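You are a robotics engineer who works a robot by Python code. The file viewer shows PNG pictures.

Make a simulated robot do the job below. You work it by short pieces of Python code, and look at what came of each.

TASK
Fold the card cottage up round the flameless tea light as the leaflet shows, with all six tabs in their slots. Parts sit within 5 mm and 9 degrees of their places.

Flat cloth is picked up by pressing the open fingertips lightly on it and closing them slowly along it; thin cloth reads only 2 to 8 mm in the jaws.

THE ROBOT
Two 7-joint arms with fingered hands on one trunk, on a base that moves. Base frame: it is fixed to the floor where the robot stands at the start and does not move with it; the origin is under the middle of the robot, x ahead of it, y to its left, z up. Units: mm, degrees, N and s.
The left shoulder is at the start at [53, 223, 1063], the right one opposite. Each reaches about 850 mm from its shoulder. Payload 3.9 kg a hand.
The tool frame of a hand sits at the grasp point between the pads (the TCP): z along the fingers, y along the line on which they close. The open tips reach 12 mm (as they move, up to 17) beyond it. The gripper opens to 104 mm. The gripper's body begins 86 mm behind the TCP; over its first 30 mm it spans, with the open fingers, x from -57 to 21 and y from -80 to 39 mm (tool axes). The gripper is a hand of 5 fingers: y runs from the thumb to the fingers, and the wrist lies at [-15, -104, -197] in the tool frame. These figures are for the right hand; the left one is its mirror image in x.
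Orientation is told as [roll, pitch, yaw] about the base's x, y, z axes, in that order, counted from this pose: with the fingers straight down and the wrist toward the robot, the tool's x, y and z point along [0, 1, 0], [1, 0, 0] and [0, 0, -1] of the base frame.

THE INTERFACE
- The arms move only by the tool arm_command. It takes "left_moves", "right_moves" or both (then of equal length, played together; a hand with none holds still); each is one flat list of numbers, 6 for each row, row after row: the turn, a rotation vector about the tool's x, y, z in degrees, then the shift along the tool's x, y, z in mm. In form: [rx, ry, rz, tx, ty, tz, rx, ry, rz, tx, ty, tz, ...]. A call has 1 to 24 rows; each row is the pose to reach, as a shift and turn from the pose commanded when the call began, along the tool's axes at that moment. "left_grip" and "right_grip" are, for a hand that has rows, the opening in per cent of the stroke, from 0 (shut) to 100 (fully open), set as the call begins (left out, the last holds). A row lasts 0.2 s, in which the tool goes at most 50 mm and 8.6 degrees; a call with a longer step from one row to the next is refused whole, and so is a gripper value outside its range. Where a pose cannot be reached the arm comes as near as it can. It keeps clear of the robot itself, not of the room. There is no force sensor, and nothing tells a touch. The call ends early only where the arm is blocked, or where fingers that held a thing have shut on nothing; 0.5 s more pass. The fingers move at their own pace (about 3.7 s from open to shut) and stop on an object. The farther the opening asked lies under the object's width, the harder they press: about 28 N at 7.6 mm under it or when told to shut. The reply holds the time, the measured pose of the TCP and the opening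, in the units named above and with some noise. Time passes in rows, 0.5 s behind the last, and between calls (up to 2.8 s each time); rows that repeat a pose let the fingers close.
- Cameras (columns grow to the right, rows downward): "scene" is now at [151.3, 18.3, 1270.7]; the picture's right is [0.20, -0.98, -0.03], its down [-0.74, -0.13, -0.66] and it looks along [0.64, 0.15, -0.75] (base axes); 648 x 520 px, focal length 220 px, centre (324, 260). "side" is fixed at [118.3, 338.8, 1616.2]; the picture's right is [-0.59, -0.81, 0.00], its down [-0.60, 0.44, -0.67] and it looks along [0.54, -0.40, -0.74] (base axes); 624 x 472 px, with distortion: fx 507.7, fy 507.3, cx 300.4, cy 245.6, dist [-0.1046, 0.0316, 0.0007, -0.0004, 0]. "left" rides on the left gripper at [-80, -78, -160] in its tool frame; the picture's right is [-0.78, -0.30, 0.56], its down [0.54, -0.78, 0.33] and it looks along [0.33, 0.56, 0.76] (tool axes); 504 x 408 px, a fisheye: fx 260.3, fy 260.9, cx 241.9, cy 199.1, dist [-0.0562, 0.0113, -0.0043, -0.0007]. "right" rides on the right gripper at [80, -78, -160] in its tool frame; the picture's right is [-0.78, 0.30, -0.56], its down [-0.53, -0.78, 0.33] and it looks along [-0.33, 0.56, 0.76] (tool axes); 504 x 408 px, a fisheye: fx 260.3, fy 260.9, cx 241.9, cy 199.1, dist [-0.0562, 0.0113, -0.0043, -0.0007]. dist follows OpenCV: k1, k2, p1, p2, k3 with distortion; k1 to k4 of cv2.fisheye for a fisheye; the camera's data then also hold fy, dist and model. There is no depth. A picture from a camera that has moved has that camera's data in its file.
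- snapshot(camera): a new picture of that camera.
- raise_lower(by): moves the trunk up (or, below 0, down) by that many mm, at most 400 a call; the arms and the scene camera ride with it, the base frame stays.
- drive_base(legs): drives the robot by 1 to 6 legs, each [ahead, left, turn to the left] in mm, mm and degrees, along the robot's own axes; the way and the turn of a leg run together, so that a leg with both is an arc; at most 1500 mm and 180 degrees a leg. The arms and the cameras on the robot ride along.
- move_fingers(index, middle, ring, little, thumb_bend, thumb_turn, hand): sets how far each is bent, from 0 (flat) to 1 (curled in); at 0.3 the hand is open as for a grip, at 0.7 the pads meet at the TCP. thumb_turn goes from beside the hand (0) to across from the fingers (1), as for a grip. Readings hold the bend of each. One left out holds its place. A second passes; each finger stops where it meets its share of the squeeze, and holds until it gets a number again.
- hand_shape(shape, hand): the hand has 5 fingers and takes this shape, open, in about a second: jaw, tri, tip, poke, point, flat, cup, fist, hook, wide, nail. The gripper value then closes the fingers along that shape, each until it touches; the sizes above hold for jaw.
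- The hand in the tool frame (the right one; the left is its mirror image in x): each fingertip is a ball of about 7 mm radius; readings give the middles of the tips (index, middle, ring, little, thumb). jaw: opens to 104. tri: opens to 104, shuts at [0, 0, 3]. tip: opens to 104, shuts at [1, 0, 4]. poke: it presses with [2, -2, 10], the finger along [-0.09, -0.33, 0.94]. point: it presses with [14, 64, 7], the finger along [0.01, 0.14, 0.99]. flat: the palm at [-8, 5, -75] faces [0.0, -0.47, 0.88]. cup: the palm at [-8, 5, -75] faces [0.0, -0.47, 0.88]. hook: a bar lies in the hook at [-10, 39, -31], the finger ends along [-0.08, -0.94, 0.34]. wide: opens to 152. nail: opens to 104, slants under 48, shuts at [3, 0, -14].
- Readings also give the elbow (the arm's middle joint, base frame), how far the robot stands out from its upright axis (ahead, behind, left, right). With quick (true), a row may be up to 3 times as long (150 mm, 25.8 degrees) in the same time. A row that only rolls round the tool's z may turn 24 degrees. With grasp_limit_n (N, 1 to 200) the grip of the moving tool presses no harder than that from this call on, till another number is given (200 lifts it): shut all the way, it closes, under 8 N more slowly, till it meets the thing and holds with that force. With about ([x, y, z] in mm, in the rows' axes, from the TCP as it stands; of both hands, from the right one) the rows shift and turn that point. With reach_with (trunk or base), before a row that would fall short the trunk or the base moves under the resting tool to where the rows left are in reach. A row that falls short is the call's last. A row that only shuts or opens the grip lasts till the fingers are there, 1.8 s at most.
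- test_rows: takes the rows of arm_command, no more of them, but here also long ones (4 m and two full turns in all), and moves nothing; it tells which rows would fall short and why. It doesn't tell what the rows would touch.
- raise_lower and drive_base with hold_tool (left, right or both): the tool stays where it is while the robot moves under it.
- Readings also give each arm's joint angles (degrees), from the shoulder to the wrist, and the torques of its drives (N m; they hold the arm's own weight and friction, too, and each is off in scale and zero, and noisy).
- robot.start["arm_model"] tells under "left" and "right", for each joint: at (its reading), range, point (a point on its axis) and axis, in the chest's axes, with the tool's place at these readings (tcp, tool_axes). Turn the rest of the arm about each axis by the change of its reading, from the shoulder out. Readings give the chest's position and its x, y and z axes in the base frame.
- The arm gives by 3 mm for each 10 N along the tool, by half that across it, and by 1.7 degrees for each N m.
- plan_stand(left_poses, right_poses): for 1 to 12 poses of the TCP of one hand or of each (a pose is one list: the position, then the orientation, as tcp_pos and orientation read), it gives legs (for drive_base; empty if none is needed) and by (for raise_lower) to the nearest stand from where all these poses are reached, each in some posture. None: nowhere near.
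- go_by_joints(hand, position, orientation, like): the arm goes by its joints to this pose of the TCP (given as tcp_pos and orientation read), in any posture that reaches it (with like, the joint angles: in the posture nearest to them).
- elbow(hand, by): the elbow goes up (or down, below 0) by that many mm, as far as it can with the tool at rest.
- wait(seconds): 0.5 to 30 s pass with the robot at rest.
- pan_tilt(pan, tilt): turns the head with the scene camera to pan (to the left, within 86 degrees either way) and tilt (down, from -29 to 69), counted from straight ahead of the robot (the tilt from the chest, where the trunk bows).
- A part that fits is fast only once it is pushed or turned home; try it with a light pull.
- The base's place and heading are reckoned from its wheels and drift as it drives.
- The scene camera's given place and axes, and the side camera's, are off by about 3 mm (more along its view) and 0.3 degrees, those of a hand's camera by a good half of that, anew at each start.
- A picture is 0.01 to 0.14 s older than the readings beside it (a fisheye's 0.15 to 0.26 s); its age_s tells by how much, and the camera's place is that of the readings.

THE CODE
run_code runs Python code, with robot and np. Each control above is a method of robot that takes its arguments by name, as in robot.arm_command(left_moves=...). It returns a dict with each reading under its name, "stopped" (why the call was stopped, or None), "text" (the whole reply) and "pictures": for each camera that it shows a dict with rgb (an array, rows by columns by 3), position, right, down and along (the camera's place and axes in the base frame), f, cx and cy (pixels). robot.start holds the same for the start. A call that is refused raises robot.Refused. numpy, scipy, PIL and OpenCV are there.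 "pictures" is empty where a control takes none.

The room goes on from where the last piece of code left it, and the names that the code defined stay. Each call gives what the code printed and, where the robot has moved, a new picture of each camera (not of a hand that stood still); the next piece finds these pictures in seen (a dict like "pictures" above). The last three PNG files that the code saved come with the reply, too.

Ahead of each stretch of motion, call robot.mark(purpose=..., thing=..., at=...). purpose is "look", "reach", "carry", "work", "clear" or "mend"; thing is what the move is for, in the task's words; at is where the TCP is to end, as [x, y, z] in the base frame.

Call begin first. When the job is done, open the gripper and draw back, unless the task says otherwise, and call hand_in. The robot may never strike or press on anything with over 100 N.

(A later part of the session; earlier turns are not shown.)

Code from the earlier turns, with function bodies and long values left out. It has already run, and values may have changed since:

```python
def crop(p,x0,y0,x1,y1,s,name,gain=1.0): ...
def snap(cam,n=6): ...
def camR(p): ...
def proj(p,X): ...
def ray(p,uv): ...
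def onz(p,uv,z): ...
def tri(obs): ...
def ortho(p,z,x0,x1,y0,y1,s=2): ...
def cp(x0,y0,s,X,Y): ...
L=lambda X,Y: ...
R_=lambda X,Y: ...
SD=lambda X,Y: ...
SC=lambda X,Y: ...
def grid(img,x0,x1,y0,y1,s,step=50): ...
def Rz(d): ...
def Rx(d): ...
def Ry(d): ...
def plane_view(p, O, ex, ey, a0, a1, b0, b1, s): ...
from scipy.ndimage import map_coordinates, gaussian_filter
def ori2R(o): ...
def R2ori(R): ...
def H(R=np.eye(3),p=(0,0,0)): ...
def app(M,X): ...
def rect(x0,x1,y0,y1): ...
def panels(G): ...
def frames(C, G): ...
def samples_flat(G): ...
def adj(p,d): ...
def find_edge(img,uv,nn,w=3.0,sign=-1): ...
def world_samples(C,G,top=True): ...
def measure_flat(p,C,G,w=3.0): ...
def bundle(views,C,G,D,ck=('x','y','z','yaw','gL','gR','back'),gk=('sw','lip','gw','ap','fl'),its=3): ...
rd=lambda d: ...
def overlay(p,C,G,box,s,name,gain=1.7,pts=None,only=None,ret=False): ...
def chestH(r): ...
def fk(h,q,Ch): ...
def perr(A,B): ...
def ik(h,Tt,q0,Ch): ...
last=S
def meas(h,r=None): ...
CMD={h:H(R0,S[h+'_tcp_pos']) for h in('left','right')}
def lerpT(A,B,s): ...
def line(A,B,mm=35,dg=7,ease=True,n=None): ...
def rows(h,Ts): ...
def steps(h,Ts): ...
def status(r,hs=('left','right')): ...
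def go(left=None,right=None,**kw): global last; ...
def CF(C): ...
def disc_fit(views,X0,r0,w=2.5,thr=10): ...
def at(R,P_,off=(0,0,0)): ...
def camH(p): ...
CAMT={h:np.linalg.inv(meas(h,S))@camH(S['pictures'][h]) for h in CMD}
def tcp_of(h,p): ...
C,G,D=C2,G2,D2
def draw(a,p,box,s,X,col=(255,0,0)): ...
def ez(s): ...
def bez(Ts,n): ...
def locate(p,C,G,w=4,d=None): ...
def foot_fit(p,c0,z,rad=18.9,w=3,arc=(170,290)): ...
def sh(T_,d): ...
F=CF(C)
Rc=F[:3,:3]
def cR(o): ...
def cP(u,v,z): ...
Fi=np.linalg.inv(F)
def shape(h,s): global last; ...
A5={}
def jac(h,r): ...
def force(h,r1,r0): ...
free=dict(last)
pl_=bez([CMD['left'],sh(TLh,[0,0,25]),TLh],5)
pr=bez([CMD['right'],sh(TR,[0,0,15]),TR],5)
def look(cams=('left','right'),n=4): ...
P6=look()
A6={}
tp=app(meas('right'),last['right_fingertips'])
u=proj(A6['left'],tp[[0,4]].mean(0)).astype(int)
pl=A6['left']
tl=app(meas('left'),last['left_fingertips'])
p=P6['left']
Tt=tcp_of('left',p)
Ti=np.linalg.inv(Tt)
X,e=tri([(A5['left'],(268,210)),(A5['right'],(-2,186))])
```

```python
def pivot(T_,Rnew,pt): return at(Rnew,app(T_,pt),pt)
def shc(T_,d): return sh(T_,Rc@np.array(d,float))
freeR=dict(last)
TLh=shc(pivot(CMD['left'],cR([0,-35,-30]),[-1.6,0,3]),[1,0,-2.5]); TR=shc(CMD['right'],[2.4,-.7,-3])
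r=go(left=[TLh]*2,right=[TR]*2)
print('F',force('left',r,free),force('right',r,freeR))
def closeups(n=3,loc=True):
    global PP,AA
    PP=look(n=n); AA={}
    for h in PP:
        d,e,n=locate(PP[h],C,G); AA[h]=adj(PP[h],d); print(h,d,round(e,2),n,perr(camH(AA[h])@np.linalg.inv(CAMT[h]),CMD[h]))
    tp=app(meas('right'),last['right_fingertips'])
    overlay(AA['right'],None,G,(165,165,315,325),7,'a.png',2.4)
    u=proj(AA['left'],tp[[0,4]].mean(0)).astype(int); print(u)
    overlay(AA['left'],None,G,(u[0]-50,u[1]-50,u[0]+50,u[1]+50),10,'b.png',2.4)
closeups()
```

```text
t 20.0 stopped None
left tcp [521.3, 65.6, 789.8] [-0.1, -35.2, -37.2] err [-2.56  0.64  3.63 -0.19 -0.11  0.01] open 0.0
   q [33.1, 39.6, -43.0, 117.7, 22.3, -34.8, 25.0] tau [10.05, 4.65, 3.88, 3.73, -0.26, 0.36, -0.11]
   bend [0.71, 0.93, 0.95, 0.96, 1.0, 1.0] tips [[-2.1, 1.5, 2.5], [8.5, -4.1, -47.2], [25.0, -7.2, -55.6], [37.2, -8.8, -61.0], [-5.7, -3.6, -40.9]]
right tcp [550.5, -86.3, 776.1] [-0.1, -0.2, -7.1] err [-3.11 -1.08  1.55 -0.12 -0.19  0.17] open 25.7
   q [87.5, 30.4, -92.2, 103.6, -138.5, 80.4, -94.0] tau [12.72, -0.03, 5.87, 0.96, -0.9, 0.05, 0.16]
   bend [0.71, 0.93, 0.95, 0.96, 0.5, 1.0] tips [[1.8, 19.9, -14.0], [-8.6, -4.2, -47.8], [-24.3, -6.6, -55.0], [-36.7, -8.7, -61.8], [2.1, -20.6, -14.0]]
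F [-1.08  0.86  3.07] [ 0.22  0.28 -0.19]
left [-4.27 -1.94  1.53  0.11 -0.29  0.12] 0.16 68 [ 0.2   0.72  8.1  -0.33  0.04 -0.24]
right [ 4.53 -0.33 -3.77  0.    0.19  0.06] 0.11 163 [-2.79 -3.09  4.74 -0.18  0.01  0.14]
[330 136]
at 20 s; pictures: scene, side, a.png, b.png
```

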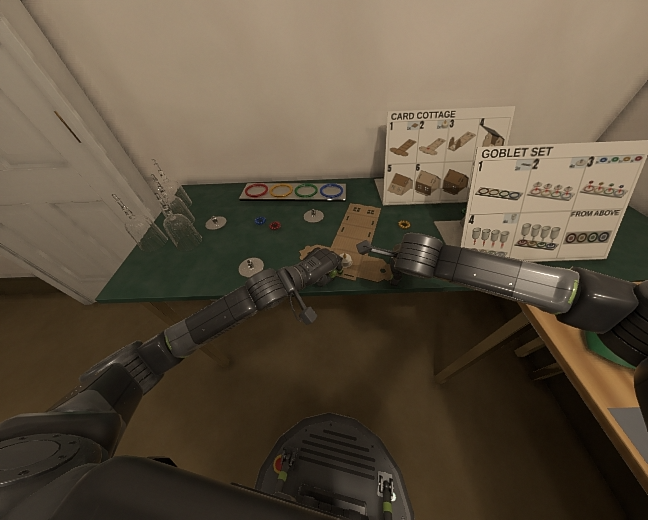

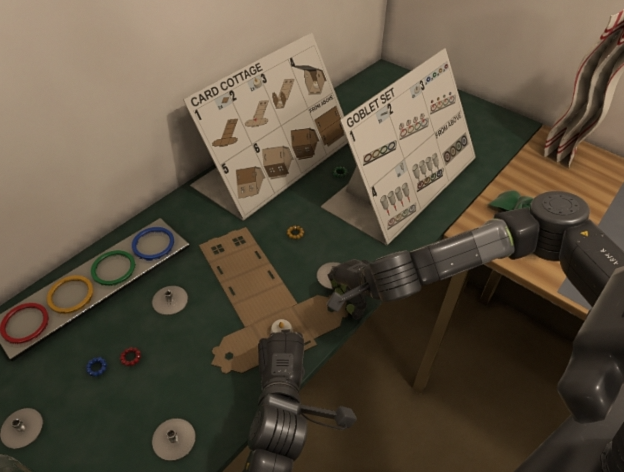

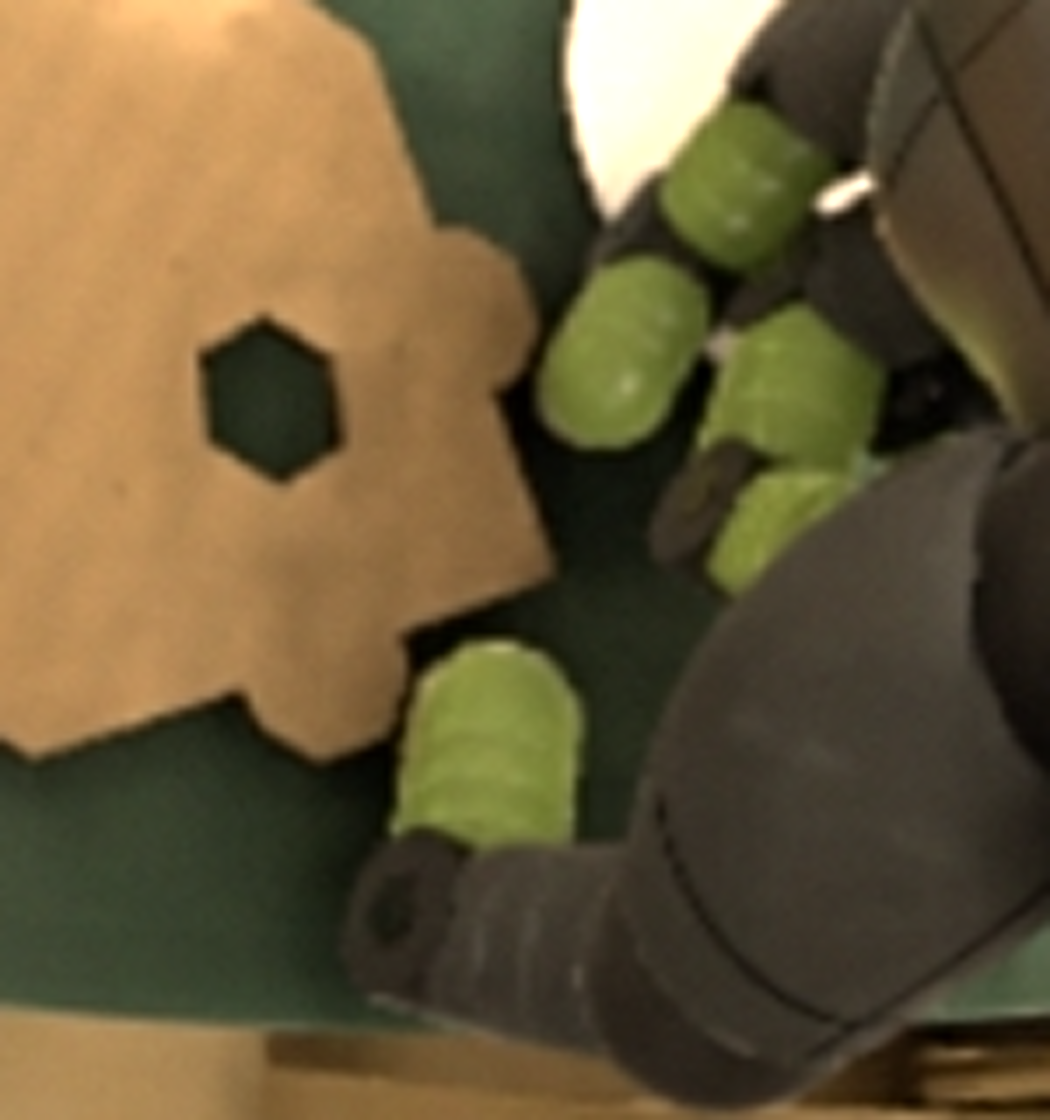

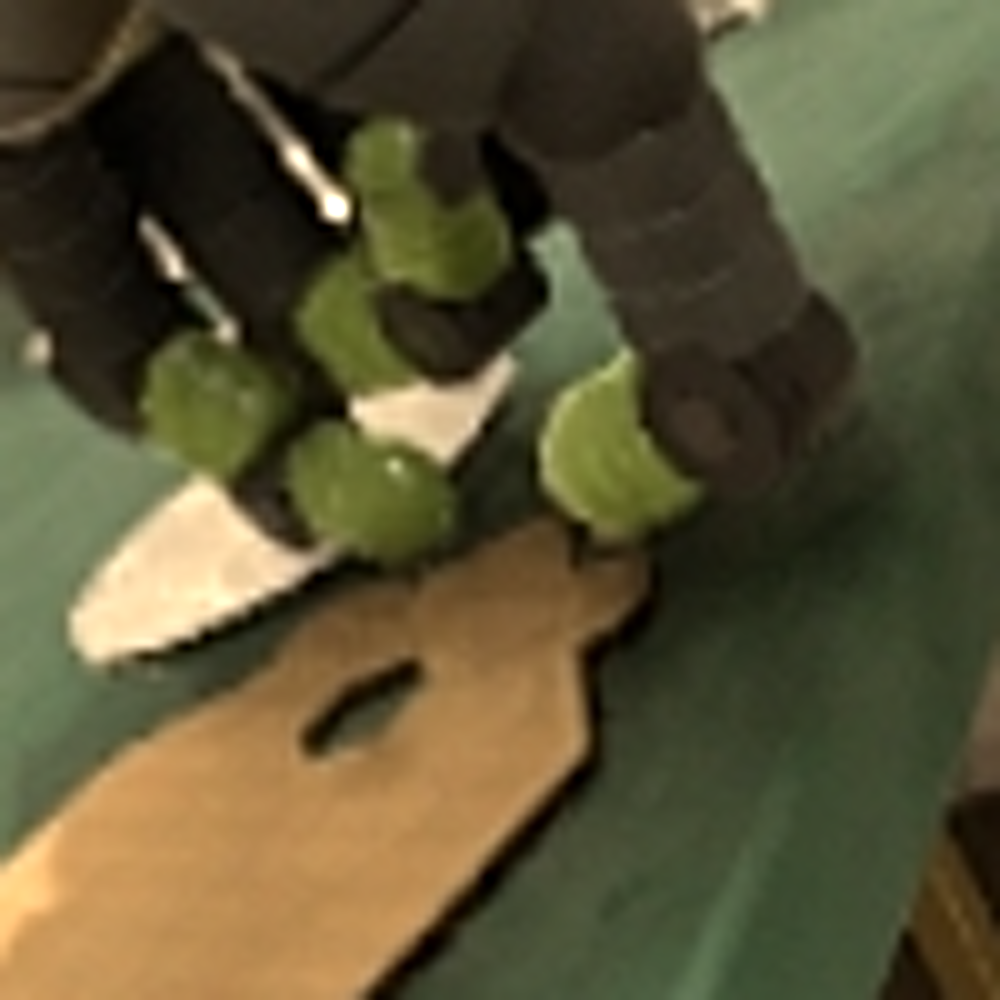

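```python
for nm,a,b in[('idx tip',(603,385),(397,503)),('thumb tip',(500,715),(607,470))]:
    X,e=tri([(AA['right'],cp(165,165,7,*a)),(AA['left'],cp(280,86,10,*b))]); print(nm,app(Fi,X),e)
freeR=dict(last)
TR=shc(CMD['right'],[0.3,0,-2.5])
r=go(right=[TR])
print('F',force('left',r,free),force('right',r,freeR))
```

```text
idx tip [  18.41 -139.93    8.21] [array([-0. , -0.1]), array([ 0., -0.])]
thumb tip [ -19.58 -140.25    8.82] [array([-0.6, -0.8]), array([ 0.4, -0.4])]
t 20.7 stopped None
left tcp [521.6, 65.6, 790.0] [-0.1, -35.2, -37.2] err [-2.26  0.64  3.83 -0.19 -0.11  0.01] open 0.0
   q [33.2, 39.6, -43.0, 117.7, 22.3, -34.8, 25.0] tau [10.28, 4.15, 3.5, 3.17, -0.14, 0.2, -0.14]
   bend [0.71, 0.93, 0.95, 0.96, 1.0, 1.0] tips [[-2.4, 0.2, 2.9], [8.5, -4.1, -47.2], [25.0, -7.2, -55.6], [37.2, -8.8, -61.0], [-5.7, -3.6, -40.9]]
right tcp [550.4, -87.0, 774.5] [-0.1, -0.1, -7.3] err [-3.51 -1.74  2.45 -0.11 -0.09 -0.03] open 25.7
   q [87.4, 30.4, -92.3, 103.3, -138.7, 80.2, -94.0] tau [13.64, -0.77, 6.02, 0.99, -0.81, 0.15, 0.18]
   bend [0.71, 0.93, 0.95, 0.96, 0.5, 1.0] tips [[1.8, 19.9, -14.0], [-8.6, -4.2, -47.8], [-24.3, -6.6, -55.0], [-36.7, -8.7, -61.8], [2.1, -20.6, -14.0]]
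F [-2.34  2.34  4.75] [ 0.91  0.13 -1.02]
at 21 s; pictures: scene, side
```

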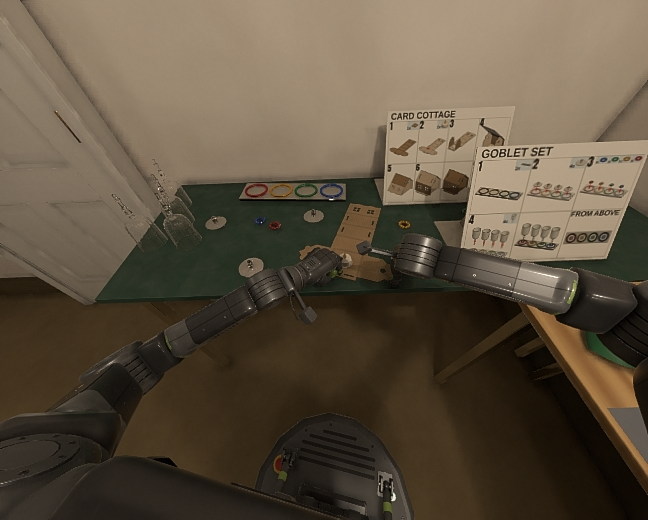

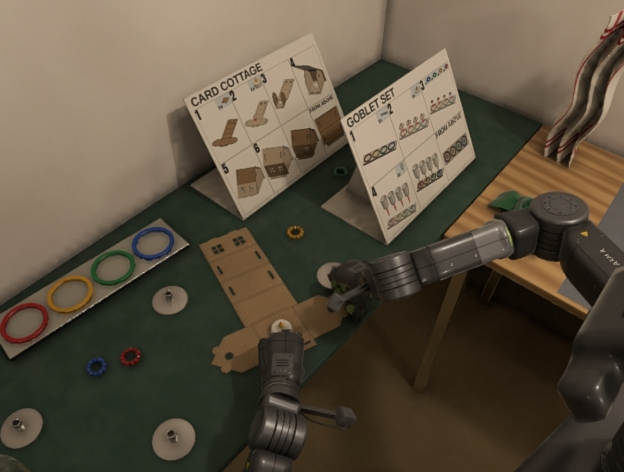

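```python
TR=shc(CMD['right'],[0,0,-2])
r=go(right=[TR])
print('F',force('left',r,free),force('right',r,freeR))
closeups()
```

```text
t 21.4 stopped None
left tcp [521.5, 65.6, 789.7] [-0.1, -35.2, -37.2] err [-2.36  0.64  3.53 -0.19 -0.11  0.01] open 0.0
   q [33.1, 39.6, -43.0, 117.6, 22.3, -34.8, 25.0] tau [10.39, 4.2, 3.69, 3.49, -0.14, 0.29, -0.14]
   bend [0.7, 0.93, 0.95, 0.96, 1.0, 1.0] tips [[-1.7, 1.3, 3.1], [8.5, -4.1, -47.2], [25.0, -7.2, -55.6], [37.2, -8.8, -61.0], [-5.7, -3.6, -40.9]]
right tcp [550.7, -86.6, 772.9] [-0.1, -0.2, -7.3] err [-3.21 -1.34  2.85 -0.12 -0.19 -0.03] open 26.4
   q [87.2, 30.4, -92.4, 103.4, -138.9, 80.1, -93.8] tau [12.0, -0.82, 5.35, 0.78, -0.63, 0.08, 0.09]
   bend [0.71, 0.93, 0.95, 0.96, 0.5, 1.0] tips [[1.8, 19.9, -14.0], [-8.6, -4.2, -47.8], [-24.3, -6.6, -55.0], [-36.7, -8.7, -61.8], [2.1, -20.6, -14.0]]
F [-1.64  1.86  3.95] [ 0.45 -0.12  1.6 ]
left [-4.33 -1.1  -0.27  0.06 -0.42  0.03] 0.16 69 [-1.46  1.42  7.86 -0.26  0.06 -0.38]
right [ 1.79  0.38 -4.9   0.17 -0.03 -0.02] 0.12 159 [-4.39 -2.63  6.2  -0.18 -0.06 -0.04]
[330 138]
at 21 s; pictures: scene, side, a.png, b.png
```

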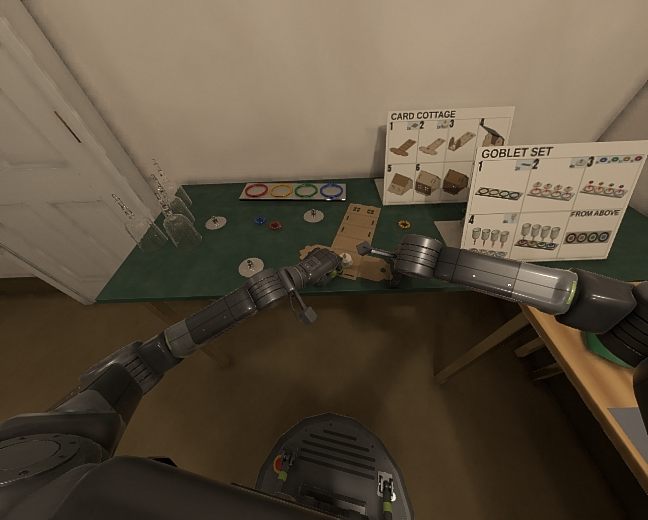

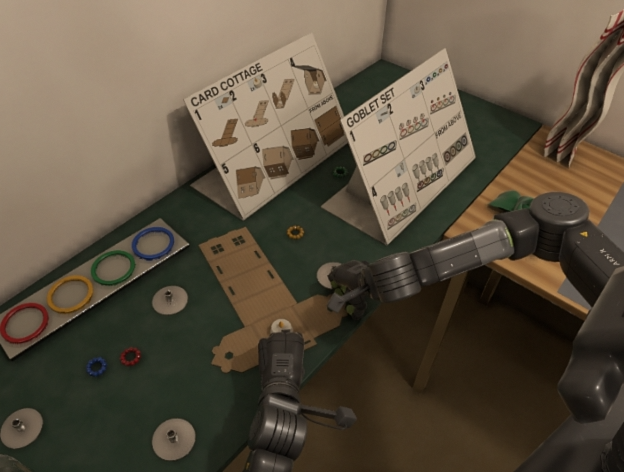

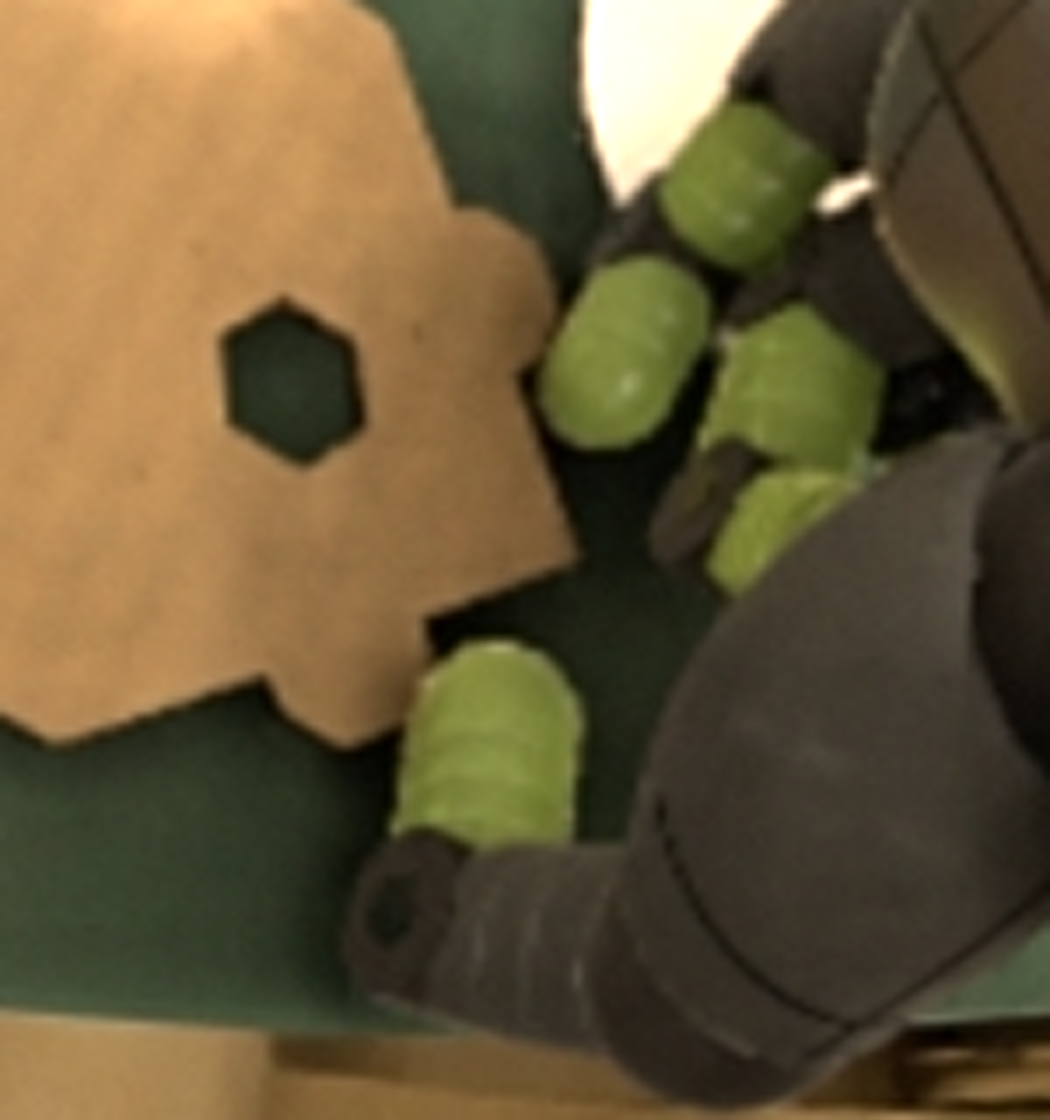

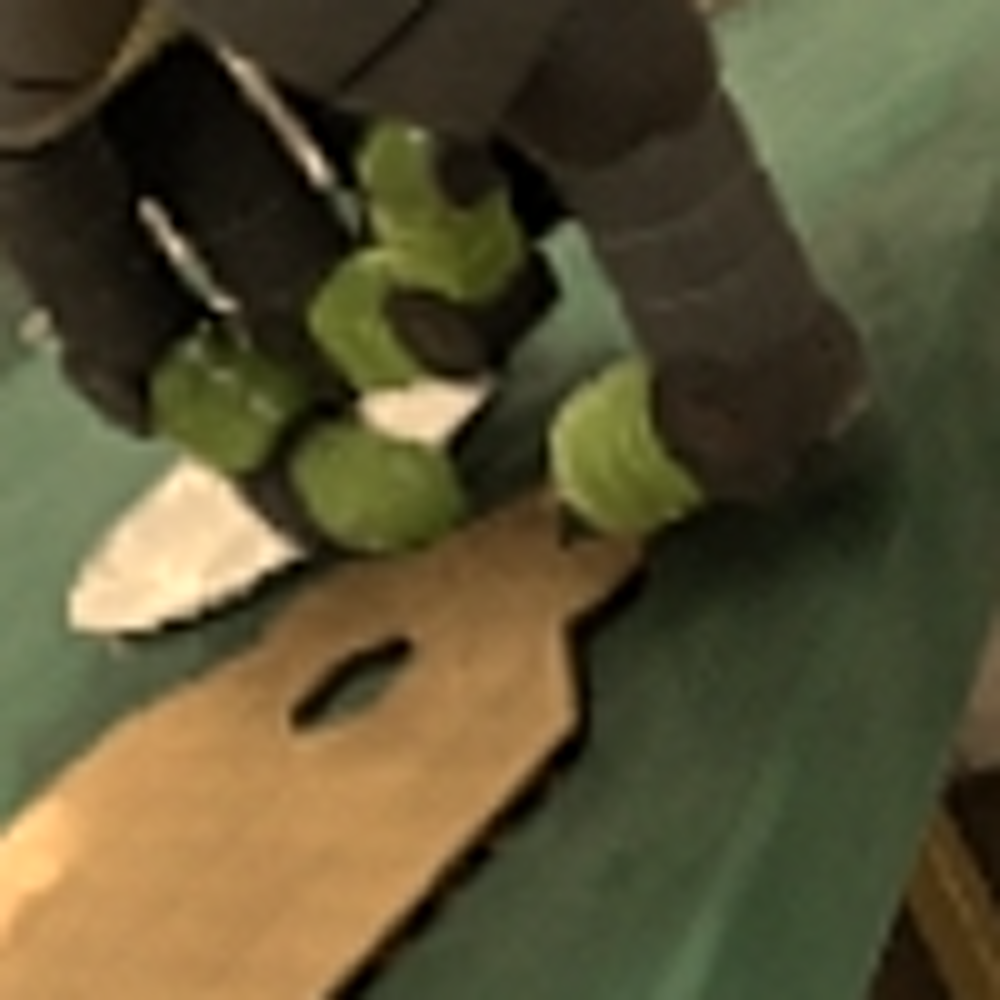

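```python
robot.mark(purpose='work',thing='card cottage: right gable',at=[float(x) for x in cP(0,-44,85)])
TR=shc(CMD['right'],[1,0,-.5])
r=go(right=[TR]*2,right_grip=0,grasp_limit_n=5)
print('F',force('left',r,free),force('right',r,freeR))
closeups()
```

```text
t 22.3 stopped None
left tcp [521.7, 65.6, 789.5] [-0.1, -35.2, -37.2] err [-2.16  0.64  3.33 -0.19 -0.11  0.01] open 0.0
   q [33.1, 39.6, -43.0, 117.6, 22.3, -34.8, 25.0] tau [10.46, 4.17, 3.62, 3.71, -0.16, 0.34, -0.14]
   bend [0.71, 0.93, 0.95, 0.96, 1.0, 1.0] tips [[-1.8, 2.2, 3.4], [8.5, -4.1, -47.2], [25.0, -7.2, -55.6], [37.2, -8.8, -61.0], [-5.7, -3.6, -40.9]]
right tcp [550.7, -87.6, 772.8] [-0.1, -0.4, -7.2] err [-4.2  -2.22  3.25 -0.15 -0.38  0.07] open 18.1
   q [87.2, 30.3, -92.4, 103.0, -139.0, 79.9, -93.9] tau [11.1, -0.6, 4.93, 1.06, -0.43, -0.09, 0.11]
   bend [0.73, 0.93, 0.95, 0.97, 0.5, 1.0] tips [[2.5, 15.1, -14.8], [-8.6, -4.2, -47.8], [-24.4, -6.8, -56.2], [-36.2, -7.6, -60.9], [1.4, -16.2, -15.6]]
F [-1.41  1.76  3.6 ] [ 0.61 -0.86  2.99]
left [-4.19 -1.1  -0.21  0.03 -0.31  0.06] 0.16 76 [-1.1   1.4   7.81 -0.29 -0.02 -0.3 ]
right [ 2.68  0.15 -4.74  0.07  0.01 -0.09] 0.11 158 [-3.32 -2.53  6.68 -0.11 -0.18  0.01]
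[331 137]
at 22 s; pictures: scene, right, side, a.png, b.png
```

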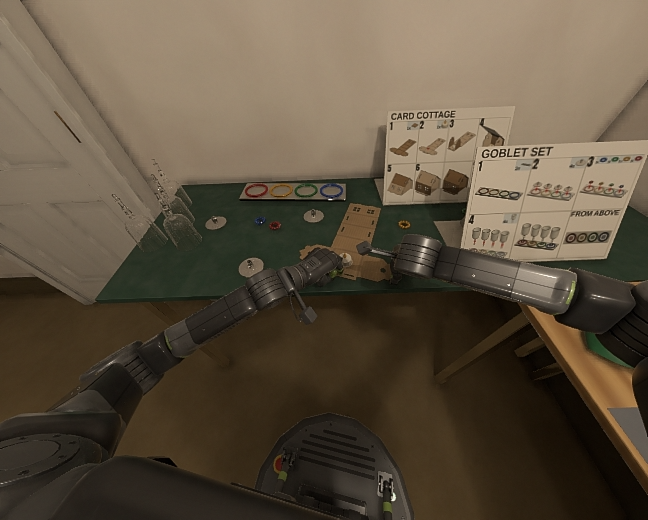

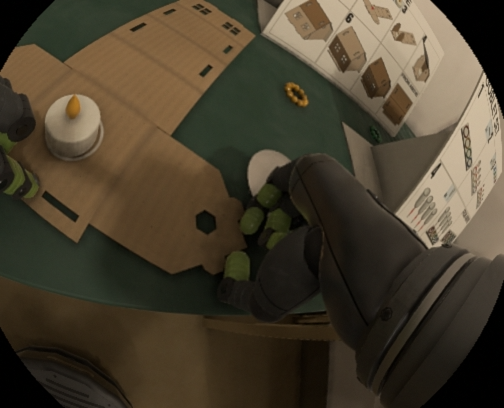

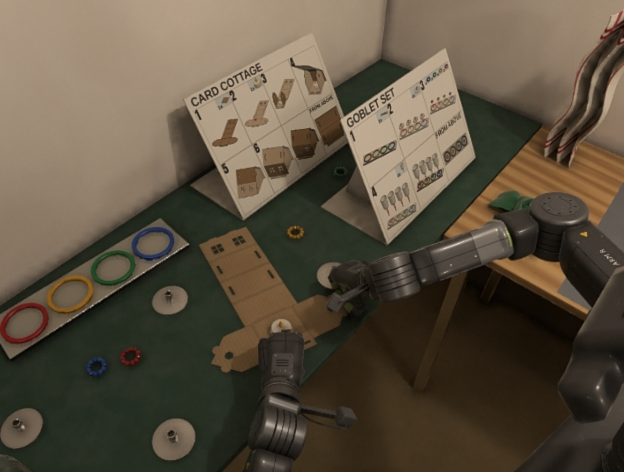

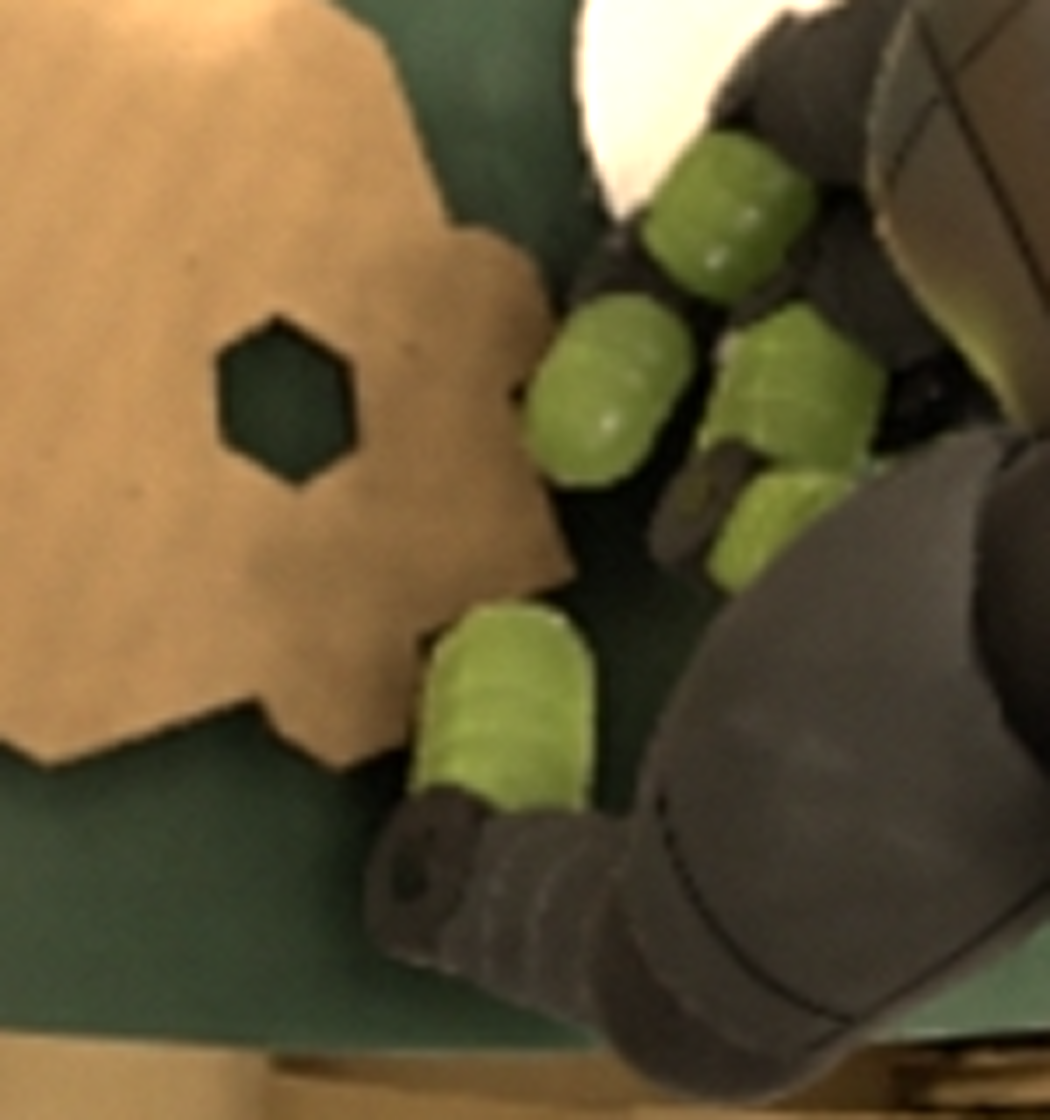

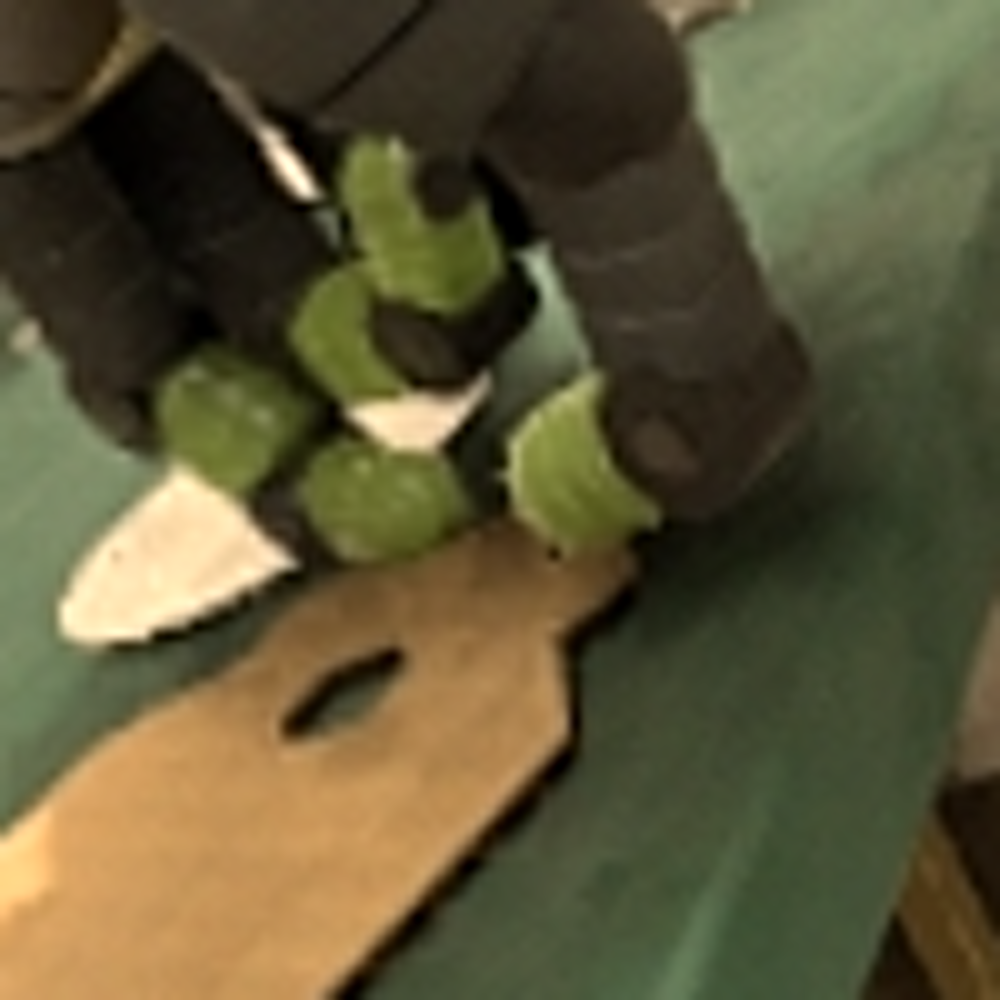

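```python
last=robot.wait(seconds=0.6); status(last); r=last
print('F',force('left',r,free),force('right',r,freeR))
closeups()
```

```text
t 22.9 stopped None
left tcp [519.4, 65.5, 791.1] [0.0, -35.2, -37.2] err [-4.46  0.54  4.93 -0.12 -0.16  0.07] open 0.0
   q [33.1, 39.6, -43.0, 117.6, 22.3, -34.8, 25.0] tau [10.4, 4.32, 3.33, 3.75, -0.04, 0.32, -0.11]
   bend [0.7, 0.93, 0.95, 0.96, 1.0, 1.0] tips [[-2.7, 1.6, 2.9], [8.5, -4.1, -47.2], [25.0, -7.2, -55.6], [37.2, -8.8, -61.0], [-5.7, -3.6, -40.9]]
right tcp [552.1, -87.9, 772.9] [-0.1, -0.3, -7.4] err [-2.8  -2.52  3.35 -0.14 -0.28 -0.13] open 14.2
   q [87.2, 30.4, -92.4, 103.1, -139.1, 79.9, -93.9] tau [11.0, -1.22, 4.98, 1.33, -0.23, -0.18, 0.08]
   bend [0.73, 0.97, 0.99, 1.0, 0.5, 1.0] tips [[2.5, 14.3, -14.1], [-9.4, -3.8, -53.1], [-25.4, -7.4, -60.8], [-36.3, -6.1, -67.0], [2.0, -14.8, -15.6]]
F [-0.7   1.91  3.84] [ 1.57 -1.34  2.86]
left [-3.63 -1.44 -0.3   0.11 -0.35  0.03] 0.17 73 [-1.34  0.99  7.68 -0.21  0.02 -0.28]
right [ 2.7   0.75 -4.12  0.08  0.01  0.  ] 0.11 158 [-3.19 -3.67  6.44 -0.16 -0.2   0.03]
[329 137]
at 23 s; pictures: scene, right, side, a.png, b.png
```

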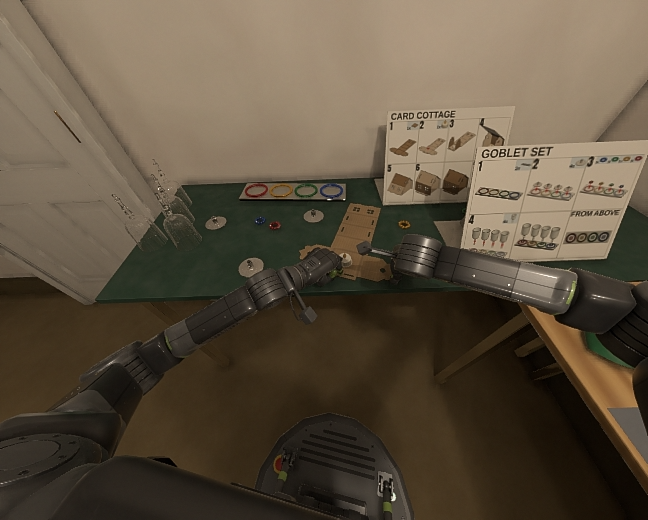

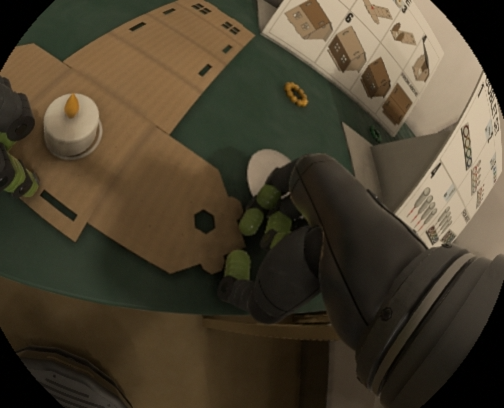

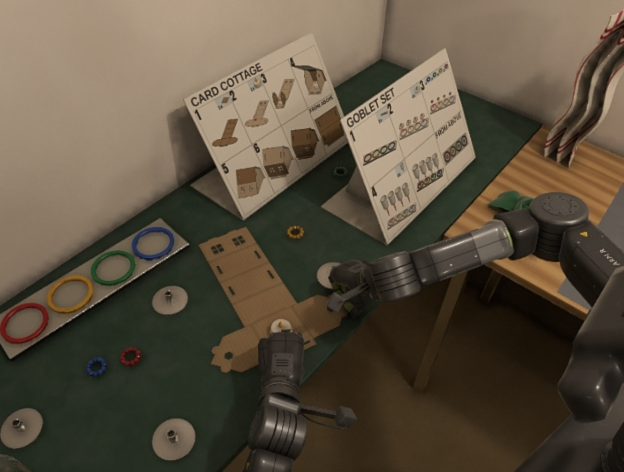

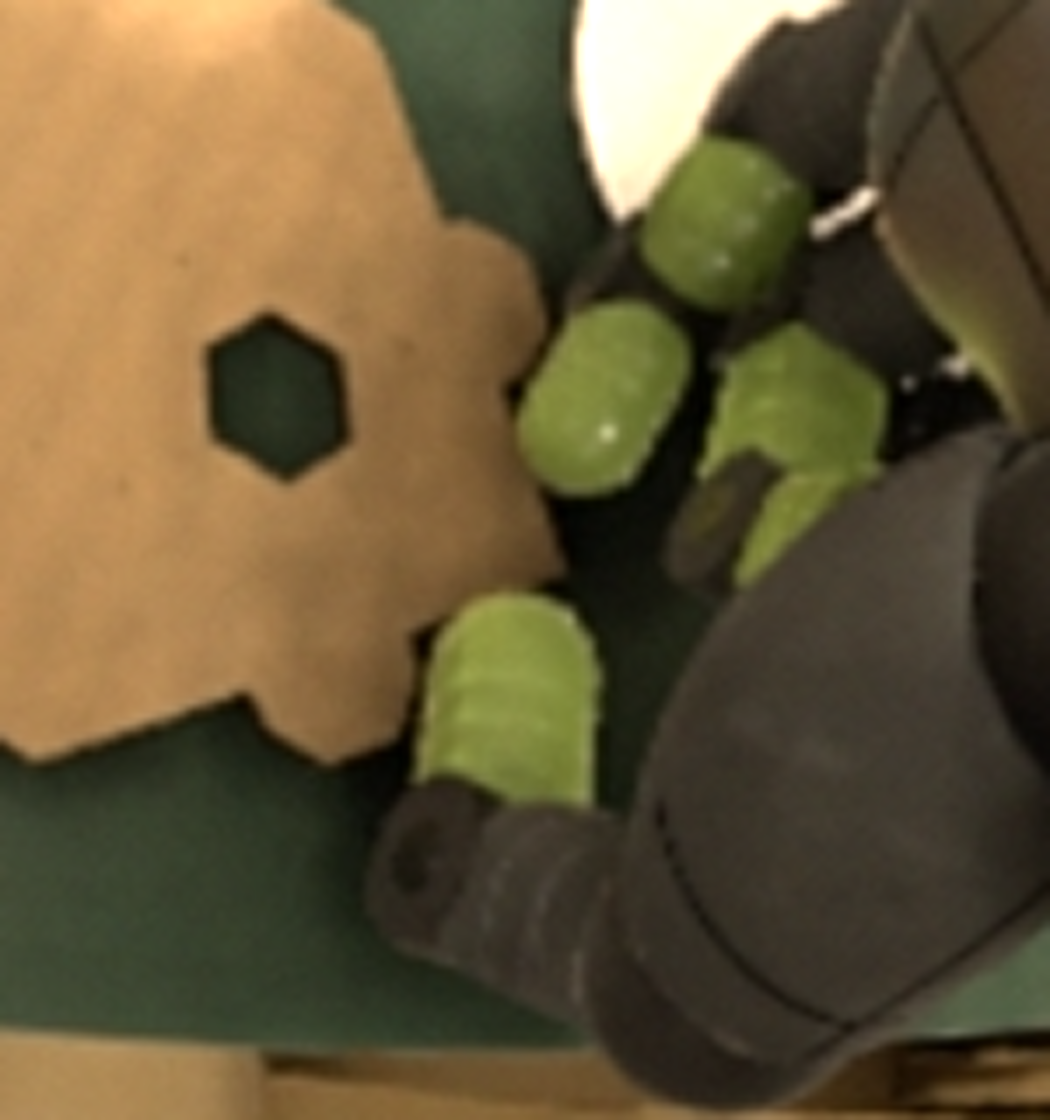

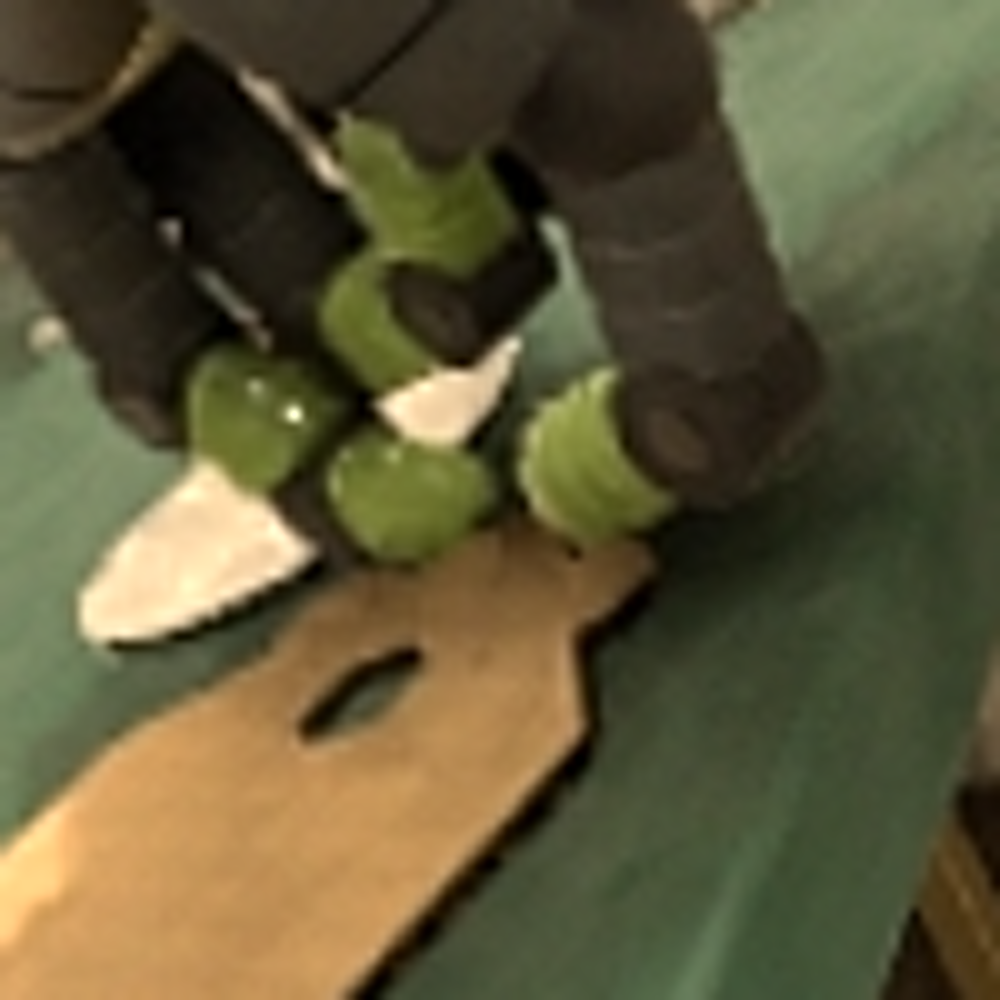

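```python
PT=np.array([7,0,-10.]); Tg0=shc(CMD['right'],[0,0,1.5]); Pg0=app(Tg0,PT)
def gpose(th,rad=91.,roll=None):
    t=np.radians(th); roll=-min(th*.3,10) if roll is None else roll
    return at(cR([roll,0,0]),Pg0+Rc@np.array([0,91.5-rad*np.cos(t),rad*np.sin(t)]),PT)
path=[gpose(t) for t in(1.5,5,10,15,20,24,25)]; print(steps('right',path))
r=go(right=path)
print('F',force('left',r,free),force('right',r,freeR))
PP=look(n=3)
crop(PP['right'],0,60,320,340,3.5,'a.png',2.2); crop(PP['left'],220,50,400,270,5,'b.png',2.2)
```

```text
(7, np.float64(8.1), np.float64(1.5))
t 24.8 stopped None
left tcp [520.8, 64.5, 791.2] [0.0, -35.2, -37.2] err [-3.06 -0.46  5.03 -0.12 -0.16  0.07] open 0.0
   q [33.2, 39.5, -43.0, 117.6, 22.2, -34.9, 25.0] tau [9.38, 4.17, 2.53, 4.3, 0.21, 0.29, -0.06]
   bend [0.71, 0.93, 0.95, 0.96, 1.0, 1.0] tips [[-1.7, -0.4, 2.5], [8.5, -4.1, -47.2], [25.0, -7.2, -55.6], [37.2, -8.8, -61.0], [-5.7, -3.6, -40.9]]
right tcp [552.5, -79.8, 810.2] [-7.4, 0.0, -7.4] err [-3.39 -2.14 -0.31  0.1  -0.01 -0.13] open 9.8
   q [92.8, 25.2, -92.2, 100.8, -133.8, 89.0, -97.5] tau [13.6, -2.9, 6.34, 1.11, -0.54, -0.44, 0.2]
   bend [0.74, 1.0, 1.0, 1.0, 0.5, 1.0] tips [[2.8, 10.2, -13.6], [-9.1, -3.1, -57.8], [-24.9, -4.6, -63.9], [-37.4, -6.3, -69.5], [1.4, -13.3, -15.0]]
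F [1.7  1.95 3.97] [ 1.09 -2.64 -0.19]
at 25 s; pictures: scene, right, side, a.png, b.png
```

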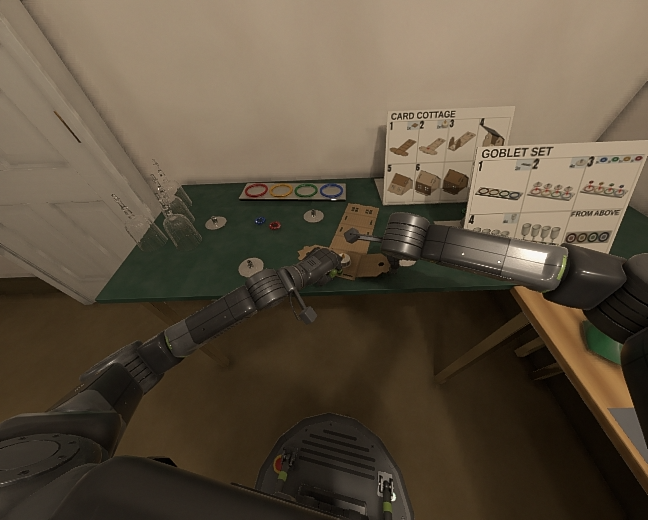

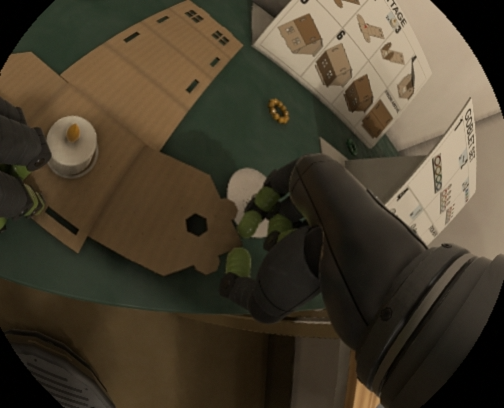

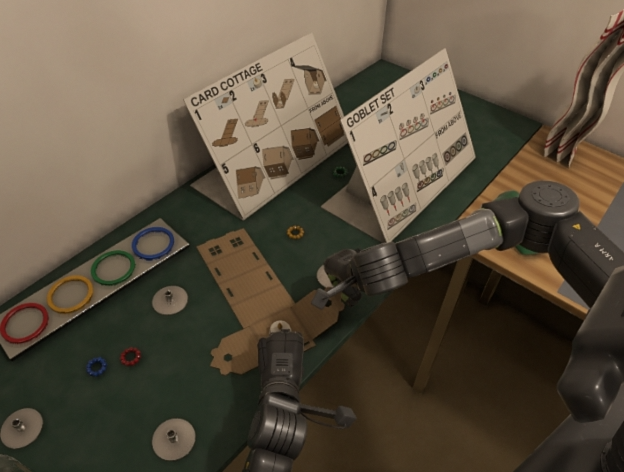

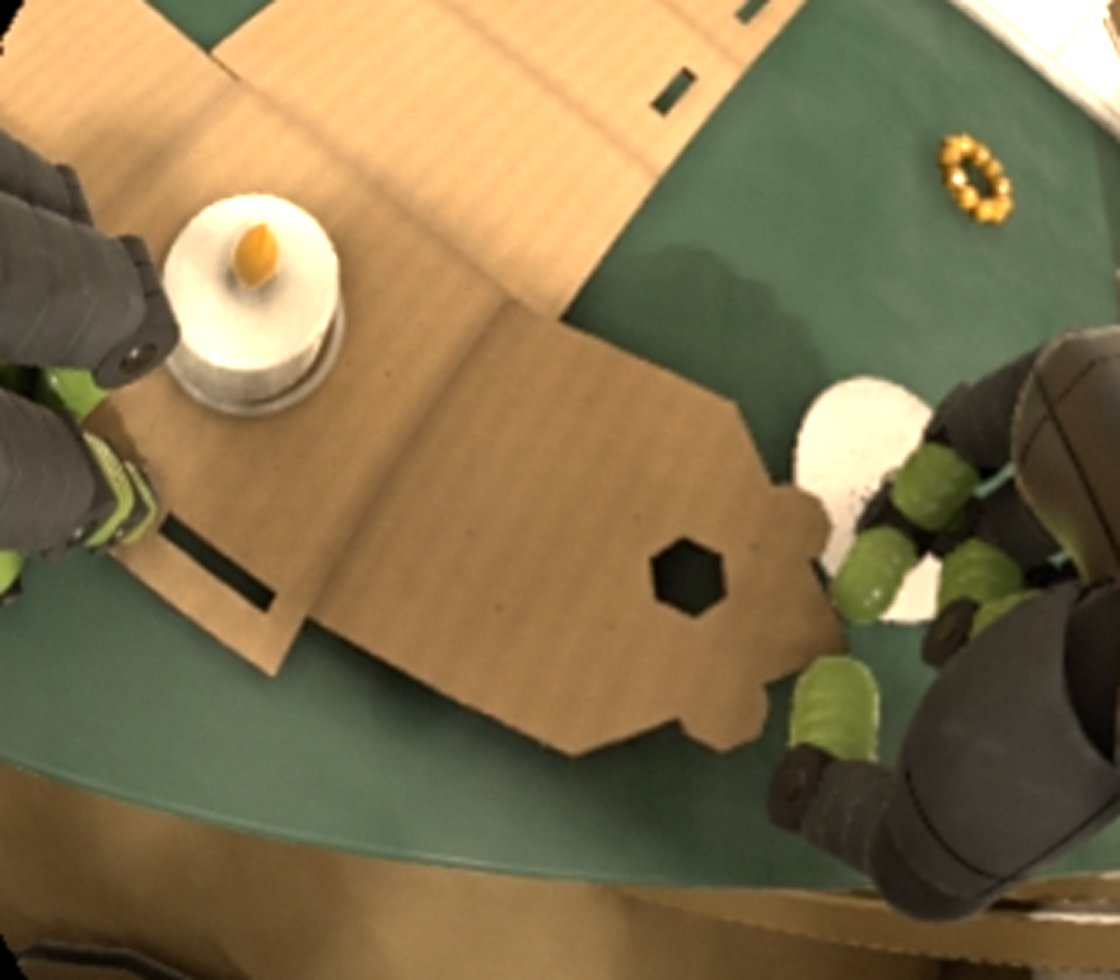

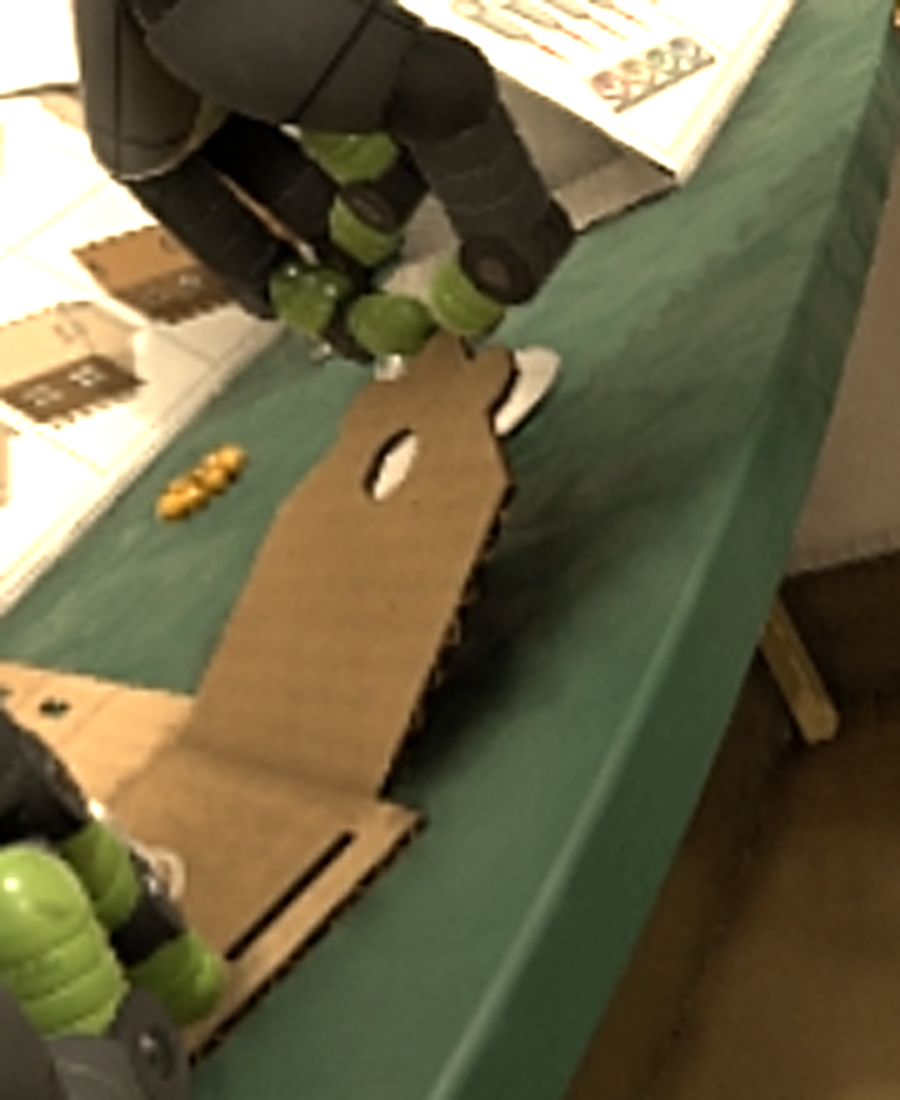

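```python
if G['t']==3.0: G['t']=2.4; C['z']+=.3
G['fl']=58.6
from matplotlib.path import Path as MPath
```

```text
Traceback (most recent call last):
  File "code32", line 4, in <module>
    from matplotlib.path import Path as MPath
ModuleNotFoundError: No module named 'matplotlib'
at 25 s; pictures: none, as the robot has not moved
```

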